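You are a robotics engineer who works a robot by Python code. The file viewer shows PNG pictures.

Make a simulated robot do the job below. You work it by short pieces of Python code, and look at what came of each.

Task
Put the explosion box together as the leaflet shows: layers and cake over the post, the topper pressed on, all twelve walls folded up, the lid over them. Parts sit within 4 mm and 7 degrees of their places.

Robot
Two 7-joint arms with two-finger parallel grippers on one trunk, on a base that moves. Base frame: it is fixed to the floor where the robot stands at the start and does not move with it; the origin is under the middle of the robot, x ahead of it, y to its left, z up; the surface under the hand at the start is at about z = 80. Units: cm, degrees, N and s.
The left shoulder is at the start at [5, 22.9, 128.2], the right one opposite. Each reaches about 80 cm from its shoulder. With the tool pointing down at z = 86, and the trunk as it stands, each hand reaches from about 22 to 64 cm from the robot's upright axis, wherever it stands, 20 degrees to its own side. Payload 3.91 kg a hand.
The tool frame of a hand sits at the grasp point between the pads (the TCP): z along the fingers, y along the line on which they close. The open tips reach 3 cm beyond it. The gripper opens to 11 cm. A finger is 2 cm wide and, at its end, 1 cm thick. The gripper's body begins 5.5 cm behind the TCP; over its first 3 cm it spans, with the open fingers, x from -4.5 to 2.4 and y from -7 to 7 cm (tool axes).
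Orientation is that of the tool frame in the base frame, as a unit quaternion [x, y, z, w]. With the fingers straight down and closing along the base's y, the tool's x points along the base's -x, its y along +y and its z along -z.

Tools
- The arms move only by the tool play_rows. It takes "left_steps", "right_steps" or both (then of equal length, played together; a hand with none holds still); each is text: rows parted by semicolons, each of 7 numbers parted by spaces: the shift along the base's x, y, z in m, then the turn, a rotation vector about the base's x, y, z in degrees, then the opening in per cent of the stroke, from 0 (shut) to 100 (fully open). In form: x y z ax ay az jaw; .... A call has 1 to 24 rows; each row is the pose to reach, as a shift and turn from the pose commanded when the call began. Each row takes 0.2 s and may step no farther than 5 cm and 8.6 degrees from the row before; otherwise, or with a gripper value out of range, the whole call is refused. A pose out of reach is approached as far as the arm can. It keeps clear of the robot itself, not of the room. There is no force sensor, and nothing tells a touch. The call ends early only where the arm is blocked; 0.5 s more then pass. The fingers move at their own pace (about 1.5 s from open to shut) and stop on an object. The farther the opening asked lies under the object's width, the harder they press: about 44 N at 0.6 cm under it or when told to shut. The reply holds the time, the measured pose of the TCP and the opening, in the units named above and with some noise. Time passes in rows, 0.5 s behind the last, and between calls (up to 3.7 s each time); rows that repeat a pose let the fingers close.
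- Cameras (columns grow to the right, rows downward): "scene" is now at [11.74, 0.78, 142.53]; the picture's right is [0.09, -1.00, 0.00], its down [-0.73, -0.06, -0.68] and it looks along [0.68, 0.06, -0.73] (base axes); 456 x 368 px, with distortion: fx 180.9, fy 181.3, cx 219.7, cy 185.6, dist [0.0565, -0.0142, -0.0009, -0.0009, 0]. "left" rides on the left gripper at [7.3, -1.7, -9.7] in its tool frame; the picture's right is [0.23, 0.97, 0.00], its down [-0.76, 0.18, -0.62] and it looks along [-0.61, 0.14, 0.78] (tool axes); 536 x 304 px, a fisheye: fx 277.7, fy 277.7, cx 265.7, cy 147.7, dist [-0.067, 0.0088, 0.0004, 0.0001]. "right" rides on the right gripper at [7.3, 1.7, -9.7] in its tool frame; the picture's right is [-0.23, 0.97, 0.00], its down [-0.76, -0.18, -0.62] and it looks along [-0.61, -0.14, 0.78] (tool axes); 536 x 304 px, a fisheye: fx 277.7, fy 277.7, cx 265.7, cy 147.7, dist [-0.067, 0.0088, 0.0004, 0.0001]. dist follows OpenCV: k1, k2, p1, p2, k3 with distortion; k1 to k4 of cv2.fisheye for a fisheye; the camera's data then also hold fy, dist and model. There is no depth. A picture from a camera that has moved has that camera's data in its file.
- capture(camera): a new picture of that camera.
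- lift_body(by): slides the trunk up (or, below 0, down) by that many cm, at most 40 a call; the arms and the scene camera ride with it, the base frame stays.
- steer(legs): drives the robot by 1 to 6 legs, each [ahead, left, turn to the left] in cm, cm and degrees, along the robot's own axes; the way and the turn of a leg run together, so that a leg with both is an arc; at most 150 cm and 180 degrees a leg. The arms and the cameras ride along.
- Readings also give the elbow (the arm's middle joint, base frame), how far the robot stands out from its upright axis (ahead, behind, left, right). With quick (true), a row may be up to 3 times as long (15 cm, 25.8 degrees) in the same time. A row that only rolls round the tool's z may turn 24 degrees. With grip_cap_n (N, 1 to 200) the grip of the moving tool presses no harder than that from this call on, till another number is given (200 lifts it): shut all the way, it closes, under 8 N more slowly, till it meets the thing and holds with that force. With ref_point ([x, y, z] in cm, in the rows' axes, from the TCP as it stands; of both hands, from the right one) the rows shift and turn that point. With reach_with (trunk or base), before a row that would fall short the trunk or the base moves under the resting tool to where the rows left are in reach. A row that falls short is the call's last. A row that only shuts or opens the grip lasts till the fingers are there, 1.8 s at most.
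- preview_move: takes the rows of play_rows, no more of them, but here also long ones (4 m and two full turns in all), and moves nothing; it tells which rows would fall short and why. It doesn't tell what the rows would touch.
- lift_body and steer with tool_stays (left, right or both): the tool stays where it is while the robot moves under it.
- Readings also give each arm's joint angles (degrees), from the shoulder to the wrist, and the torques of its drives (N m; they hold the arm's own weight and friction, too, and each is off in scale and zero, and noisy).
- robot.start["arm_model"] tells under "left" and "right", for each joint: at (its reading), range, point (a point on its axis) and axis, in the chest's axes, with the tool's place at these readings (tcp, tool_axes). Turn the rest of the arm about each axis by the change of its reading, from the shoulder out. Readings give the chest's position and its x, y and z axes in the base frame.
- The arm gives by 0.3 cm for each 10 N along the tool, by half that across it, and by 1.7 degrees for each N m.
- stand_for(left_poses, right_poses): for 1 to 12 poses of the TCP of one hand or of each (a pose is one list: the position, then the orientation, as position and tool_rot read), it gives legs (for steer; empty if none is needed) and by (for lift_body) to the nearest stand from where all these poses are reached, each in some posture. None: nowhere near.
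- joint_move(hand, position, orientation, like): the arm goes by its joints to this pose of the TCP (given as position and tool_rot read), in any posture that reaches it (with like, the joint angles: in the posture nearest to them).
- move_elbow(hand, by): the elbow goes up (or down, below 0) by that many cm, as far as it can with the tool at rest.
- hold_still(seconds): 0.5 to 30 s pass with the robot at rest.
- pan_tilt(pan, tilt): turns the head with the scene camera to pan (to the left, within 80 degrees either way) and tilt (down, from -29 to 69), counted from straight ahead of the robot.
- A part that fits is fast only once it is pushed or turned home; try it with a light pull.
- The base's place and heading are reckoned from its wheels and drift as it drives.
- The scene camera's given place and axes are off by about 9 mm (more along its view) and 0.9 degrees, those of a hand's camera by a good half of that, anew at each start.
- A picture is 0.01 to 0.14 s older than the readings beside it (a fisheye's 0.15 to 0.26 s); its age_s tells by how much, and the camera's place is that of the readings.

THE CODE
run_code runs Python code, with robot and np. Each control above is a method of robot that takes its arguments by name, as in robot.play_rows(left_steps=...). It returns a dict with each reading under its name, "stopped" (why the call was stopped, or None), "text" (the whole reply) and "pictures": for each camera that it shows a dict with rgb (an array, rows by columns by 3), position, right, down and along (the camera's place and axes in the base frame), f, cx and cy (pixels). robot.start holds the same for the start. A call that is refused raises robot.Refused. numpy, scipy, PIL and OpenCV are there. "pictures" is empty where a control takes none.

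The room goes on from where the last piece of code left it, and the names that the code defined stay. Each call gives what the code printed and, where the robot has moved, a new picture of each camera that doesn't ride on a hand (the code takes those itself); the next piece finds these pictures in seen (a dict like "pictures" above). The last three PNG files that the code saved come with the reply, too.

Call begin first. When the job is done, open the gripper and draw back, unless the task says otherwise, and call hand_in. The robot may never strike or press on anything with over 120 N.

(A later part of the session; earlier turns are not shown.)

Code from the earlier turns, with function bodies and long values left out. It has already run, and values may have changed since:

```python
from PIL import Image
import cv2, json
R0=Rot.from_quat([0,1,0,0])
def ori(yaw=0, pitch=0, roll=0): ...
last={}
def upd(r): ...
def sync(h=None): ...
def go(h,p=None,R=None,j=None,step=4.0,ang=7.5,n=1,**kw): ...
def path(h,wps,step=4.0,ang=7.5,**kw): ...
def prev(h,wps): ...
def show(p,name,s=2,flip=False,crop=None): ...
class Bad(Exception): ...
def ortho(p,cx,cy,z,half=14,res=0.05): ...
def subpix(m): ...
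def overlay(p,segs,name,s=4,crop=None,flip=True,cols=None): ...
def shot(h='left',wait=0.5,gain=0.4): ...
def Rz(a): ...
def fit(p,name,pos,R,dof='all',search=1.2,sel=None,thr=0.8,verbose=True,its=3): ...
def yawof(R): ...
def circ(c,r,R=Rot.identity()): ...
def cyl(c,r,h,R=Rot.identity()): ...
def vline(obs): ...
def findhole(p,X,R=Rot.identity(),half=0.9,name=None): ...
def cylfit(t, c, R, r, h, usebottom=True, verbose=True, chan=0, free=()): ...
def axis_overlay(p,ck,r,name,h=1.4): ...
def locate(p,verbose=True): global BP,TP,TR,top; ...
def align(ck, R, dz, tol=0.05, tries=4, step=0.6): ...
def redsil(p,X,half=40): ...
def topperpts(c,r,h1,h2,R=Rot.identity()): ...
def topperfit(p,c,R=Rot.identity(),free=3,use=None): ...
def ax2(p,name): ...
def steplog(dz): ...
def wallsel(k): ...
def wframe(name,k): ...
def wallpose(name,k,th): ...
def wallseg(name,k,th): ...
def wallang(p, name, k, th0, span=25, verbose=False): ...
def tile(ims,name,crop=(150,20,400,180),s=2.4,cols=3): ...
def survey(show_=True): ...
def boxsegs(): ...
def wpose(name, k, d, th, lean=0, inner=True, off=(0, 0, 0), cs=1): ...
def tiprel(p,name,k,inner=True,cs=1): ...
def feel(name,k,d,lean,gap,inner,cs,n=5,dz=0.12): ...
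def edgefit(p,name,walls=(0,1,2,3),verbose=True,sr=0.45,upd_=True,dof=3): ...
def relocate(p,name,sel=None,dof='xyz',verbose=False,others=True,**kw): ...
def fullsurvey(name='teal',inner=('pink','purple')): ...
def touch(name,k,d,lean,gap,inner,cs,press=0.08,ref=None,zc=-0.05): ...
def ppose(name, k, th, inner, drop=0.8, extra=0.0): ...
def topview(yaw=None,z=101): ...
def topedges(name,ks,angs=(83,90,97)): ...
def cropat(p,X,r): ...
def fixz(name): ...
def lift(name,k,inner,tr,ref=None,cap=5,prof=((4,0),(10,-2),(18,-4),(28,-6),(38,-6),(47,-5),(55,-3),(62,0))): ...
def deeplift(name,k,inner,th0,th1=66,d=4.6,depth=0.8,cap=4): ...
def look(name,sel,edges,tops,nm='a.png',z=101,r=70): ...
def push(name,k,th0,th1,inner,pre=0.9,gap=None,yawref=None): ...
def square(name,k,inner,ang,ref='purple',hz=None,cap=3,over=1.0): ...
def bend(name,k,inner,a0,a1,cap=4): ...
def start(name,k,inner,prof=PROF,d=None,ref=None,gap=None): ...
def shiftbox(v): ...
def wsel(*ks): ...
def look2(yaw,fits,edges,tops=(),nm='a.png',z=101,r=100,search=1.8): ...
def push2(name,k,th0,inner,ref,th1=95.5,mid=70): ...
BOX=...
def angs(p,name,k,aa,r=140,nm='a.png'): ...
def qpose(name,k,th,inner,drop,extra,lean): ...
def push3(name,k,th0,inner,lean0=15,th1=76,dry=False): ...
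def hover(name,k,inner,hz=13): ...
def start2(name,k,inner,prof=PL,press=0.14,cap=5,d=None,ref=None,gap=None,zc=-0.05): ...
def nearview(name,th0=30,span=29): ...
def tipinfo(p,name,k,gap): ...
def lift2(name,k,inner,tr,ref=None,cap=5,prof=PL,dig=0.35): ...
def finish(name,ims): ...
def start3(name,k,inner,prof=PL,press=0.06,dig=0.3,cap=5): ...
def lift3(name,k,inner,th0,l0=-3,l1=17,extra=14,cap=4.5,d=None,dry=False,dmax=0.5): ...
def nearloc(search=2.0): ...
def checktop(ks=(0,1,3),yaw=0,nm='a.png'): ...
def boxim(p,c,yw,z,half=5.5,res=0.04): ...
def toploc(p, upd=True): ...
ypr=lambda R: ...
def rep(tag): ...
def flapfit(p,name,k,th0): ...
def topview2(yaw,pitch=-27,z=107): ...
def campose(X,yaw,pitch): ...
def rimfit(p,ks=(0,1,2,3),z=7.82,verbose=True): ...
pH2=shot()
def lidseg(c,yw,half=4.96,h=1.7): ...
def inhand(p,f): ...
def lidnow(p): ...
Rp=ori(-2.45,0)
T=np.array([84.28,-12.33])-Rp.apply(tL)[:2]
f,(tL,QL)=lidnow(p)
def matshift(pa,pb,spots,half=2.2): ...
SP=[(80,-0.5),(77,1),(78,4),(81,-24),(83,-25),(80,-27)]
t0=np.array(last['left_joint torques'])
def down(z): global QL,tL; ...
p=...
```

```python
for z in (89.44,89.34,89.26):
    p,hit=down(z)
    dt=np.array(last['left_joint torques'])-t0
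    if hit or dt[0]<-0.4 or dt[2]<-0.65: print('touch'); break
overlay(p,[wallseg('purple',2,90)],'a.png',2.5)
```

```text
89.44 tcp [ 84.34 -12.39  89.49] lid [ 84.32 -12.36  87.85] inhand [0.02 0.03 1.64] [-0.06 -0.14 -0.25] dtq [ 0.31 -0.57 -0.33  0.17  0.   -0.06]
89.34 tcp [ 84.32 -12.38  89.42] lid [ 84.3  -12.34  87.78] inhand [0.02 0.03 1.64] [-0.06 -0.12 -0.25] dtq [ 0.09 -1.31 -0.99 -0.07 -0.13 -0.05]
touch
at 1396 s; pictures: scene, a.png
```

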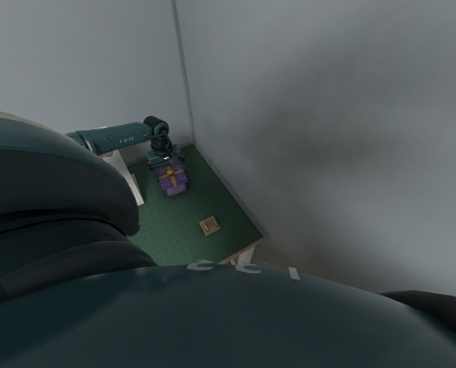

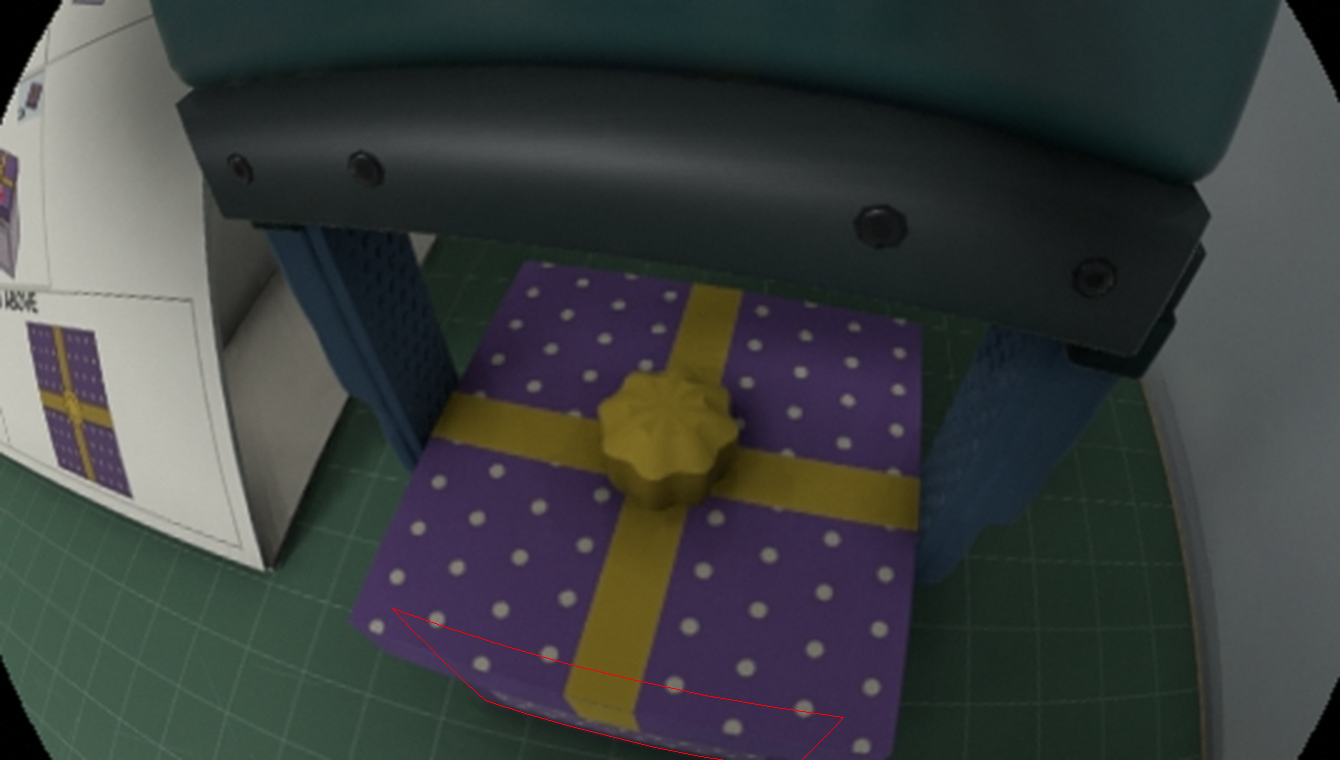

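```python
go('left',[T[0],T[1],89.42],Rp,verbose=False)
go('left',j=100,verbose=False); go('left',n=3,verbose=False); print('gap',last['left_finger_gap'])
p=shot(gain=0); fL=fit(p,'lid',np.r_[84.3,-12.34,87.8],Rz(-2.4),'all',search=0.45)
go('left',[T[0],T[1],92],Rp,step=0.6,verbose=False); go('left',[T[0],T[1],96],Rp,step=1.5,verbose=False)
p=shot(); fL=fit(p,'lid',fL[0],fL[1],'all',search=0.45)
pT2=topview2(-2.5); fL=fit(pT2,'lid',fL[0],fL[1],'all',search=0.45)
show(pT2,'a.png',2,flip=True)
v=campose([66,-12.3,97],-2.5,10); print(v[0]); prev('left',[([70,-12,99],ori(-2.5,0)),v])
```

```text
gap 11.01
lid n 38 res 0.08 pos [ 84.28 -12.33  87.8 ] ypr [-2.87 -0.12 -0.03]
lid n 38 res 0.05 pos [ 84.25 -12.34  87.81] ypr [-2.88 -0.04 -0.06]
lid n 41 res 0.06 pos [ 84.18 -12.2   87.83] ypr [-2.83  0.16  0.23]
[ 74.78 -10.84  88.58]
every row is in reach
at 1403 s; pictures: scene, a.png
```

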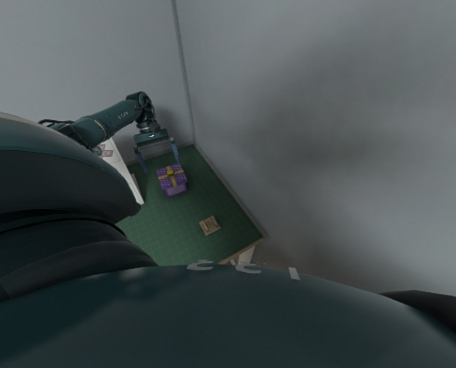

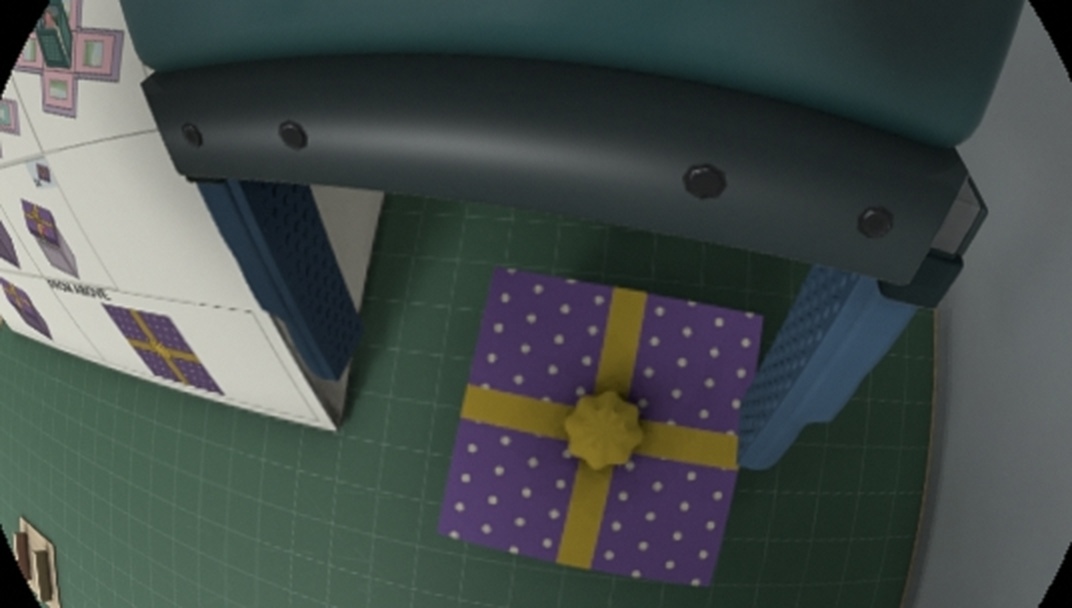

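```python
v1=campose([61,-13.5,99],-2.5,12); v2=campose([66,2,100],-38,10); print(v1[0],v2[0])
prev('left',[([72,-12,99],ori(-2.5,0)),v1,v2])
go('left',[72,-12,99],ori(-2.5,0),verbose=False); go('left',*v1,step=2.5,verbose=False); go('left',n=3,verbose=False); pa=shot()
fa=fit(pa,'lid',fL[0],fL[1],'all',search=0.45,thr=0.6)
def finalov(p,nm):
    o=[wallseg('purple',k,90)[[3,0]] for k in (1,2)]+lidseg(fL[0],yawof(fL[1]),5.0,1.8)[1:]
    overlay(p,o,nm,4,crop=cropat(p,BOX['purple'][0]+[0,0,4],110))
finalov(pa,'a.png')
try:
    go('left',*v2,step=2.5,verbose=False); go('left',n=3,verbose=False)
except Bad: sync('left')
pb=shot(); finalov(pb,'b.png'); show(pb,'c.png',2,flip=True)
```

```text
[ 70.06 -12.05  90.89] [73.99 -1.91 91.58]
every row is in reach
fit failed 2
at 1409 s; pictures: scene, a.png, b.png, c.png
```

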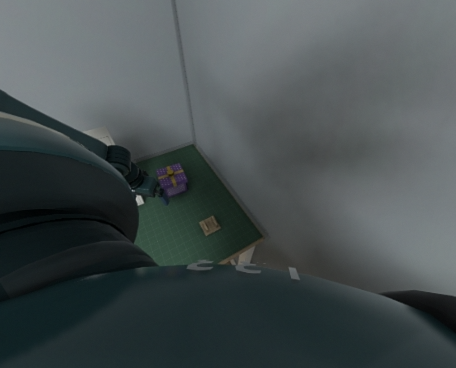

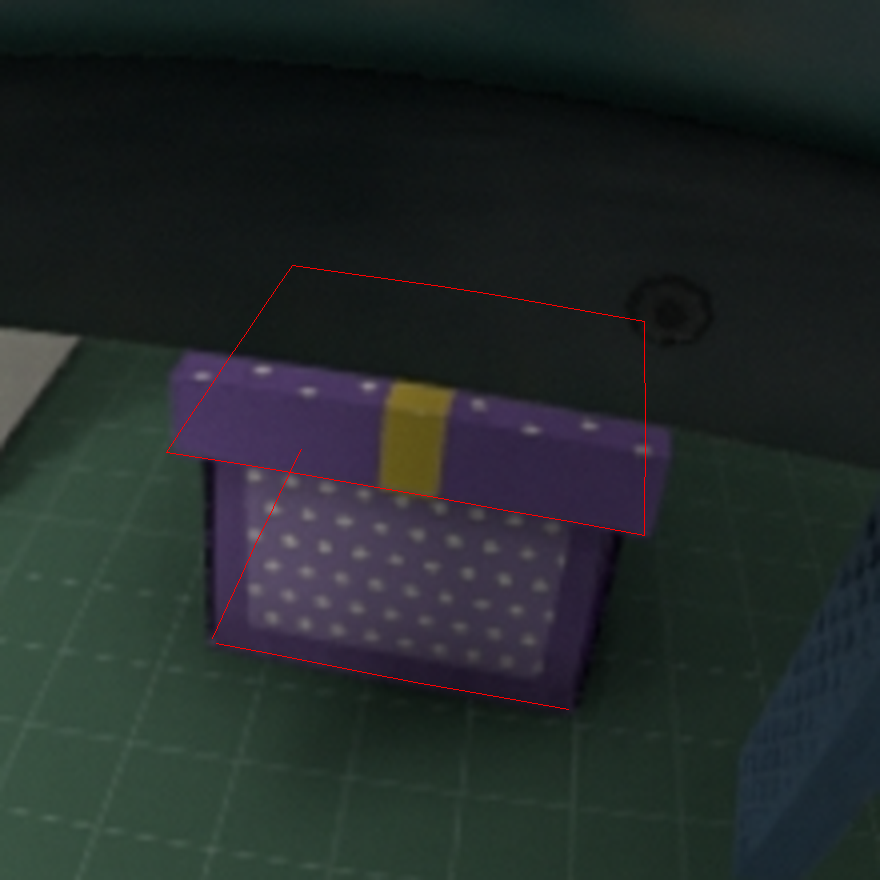

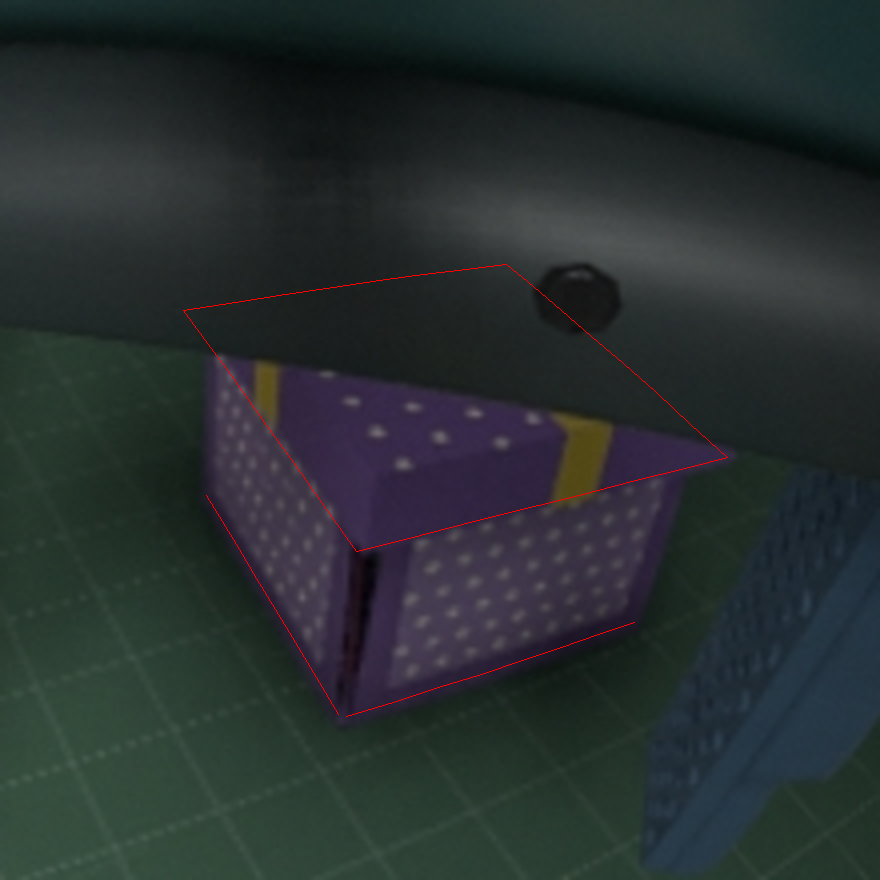

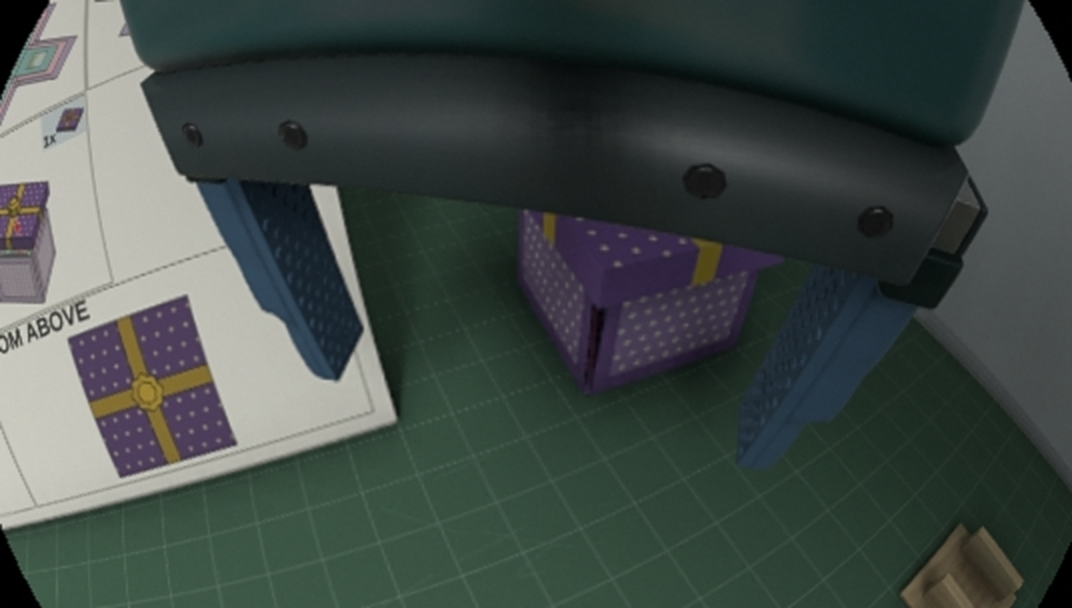

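```python
go('left',[67,-3,101],ori(-15,-3),100,step=2.5,verbose=False); go('left',n=3,verbose=False)
upd(robot.hold_still(seconds=5))
p=shot(); show(p,'a.png',2,flip=True); print(last['left_position'],last['left_finger_gap'])
fe=fit(p,'lid',fL[0],fL[1],'all',search=0.45,thr=0.6)
r=robot.capture(camera='scene'); Image.fromarray(r['pictures']['scene']['rgb']).crop((100,120,300,280)).resize((1000,800),Image.LANCZOS).save('b.png')
```

```text
[67.03, -3.13, 101.04] 11.01
lid n 12 res 0.08 pos [ 84.3  -12.39  87.82] ypr [-2.66  0.81  0.37]
at 1417 s; pictures: scene, a.png, b.png
```

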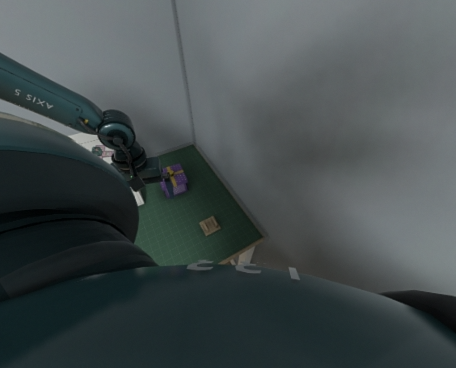

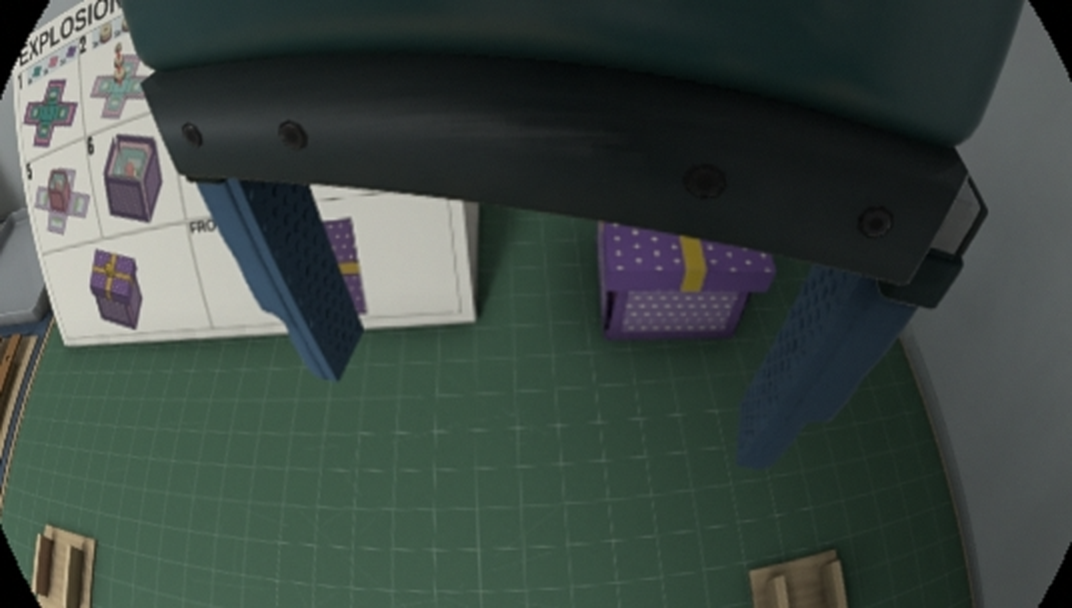

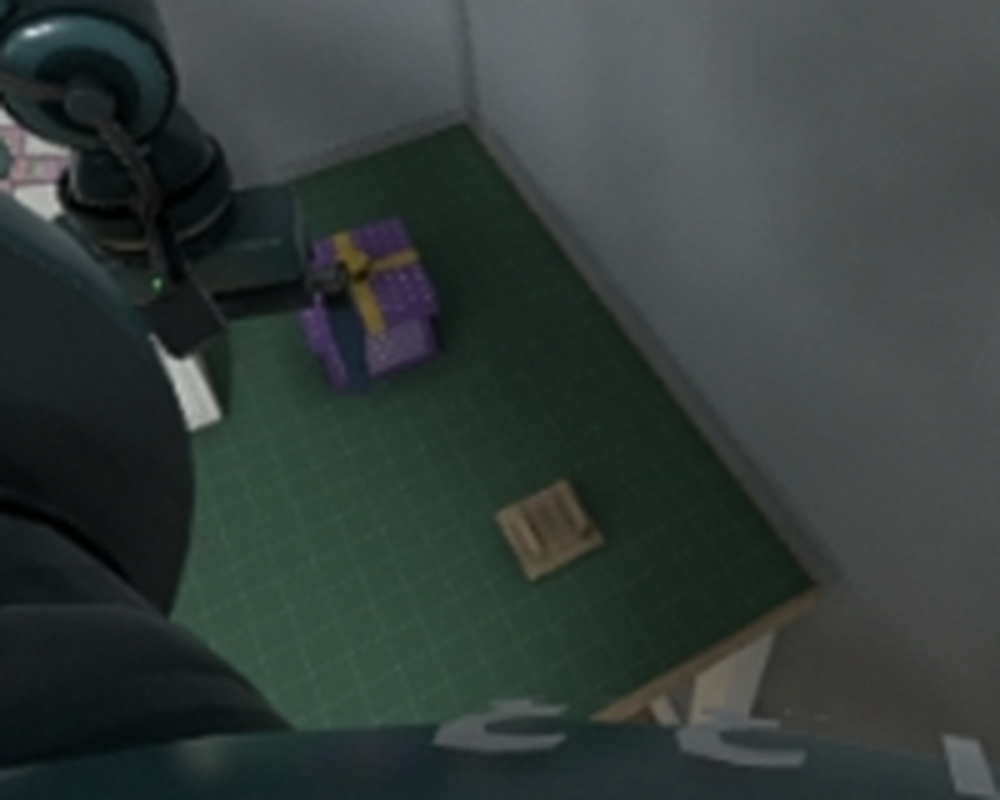

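Request:
hand_in()

```text
Handed in.
```

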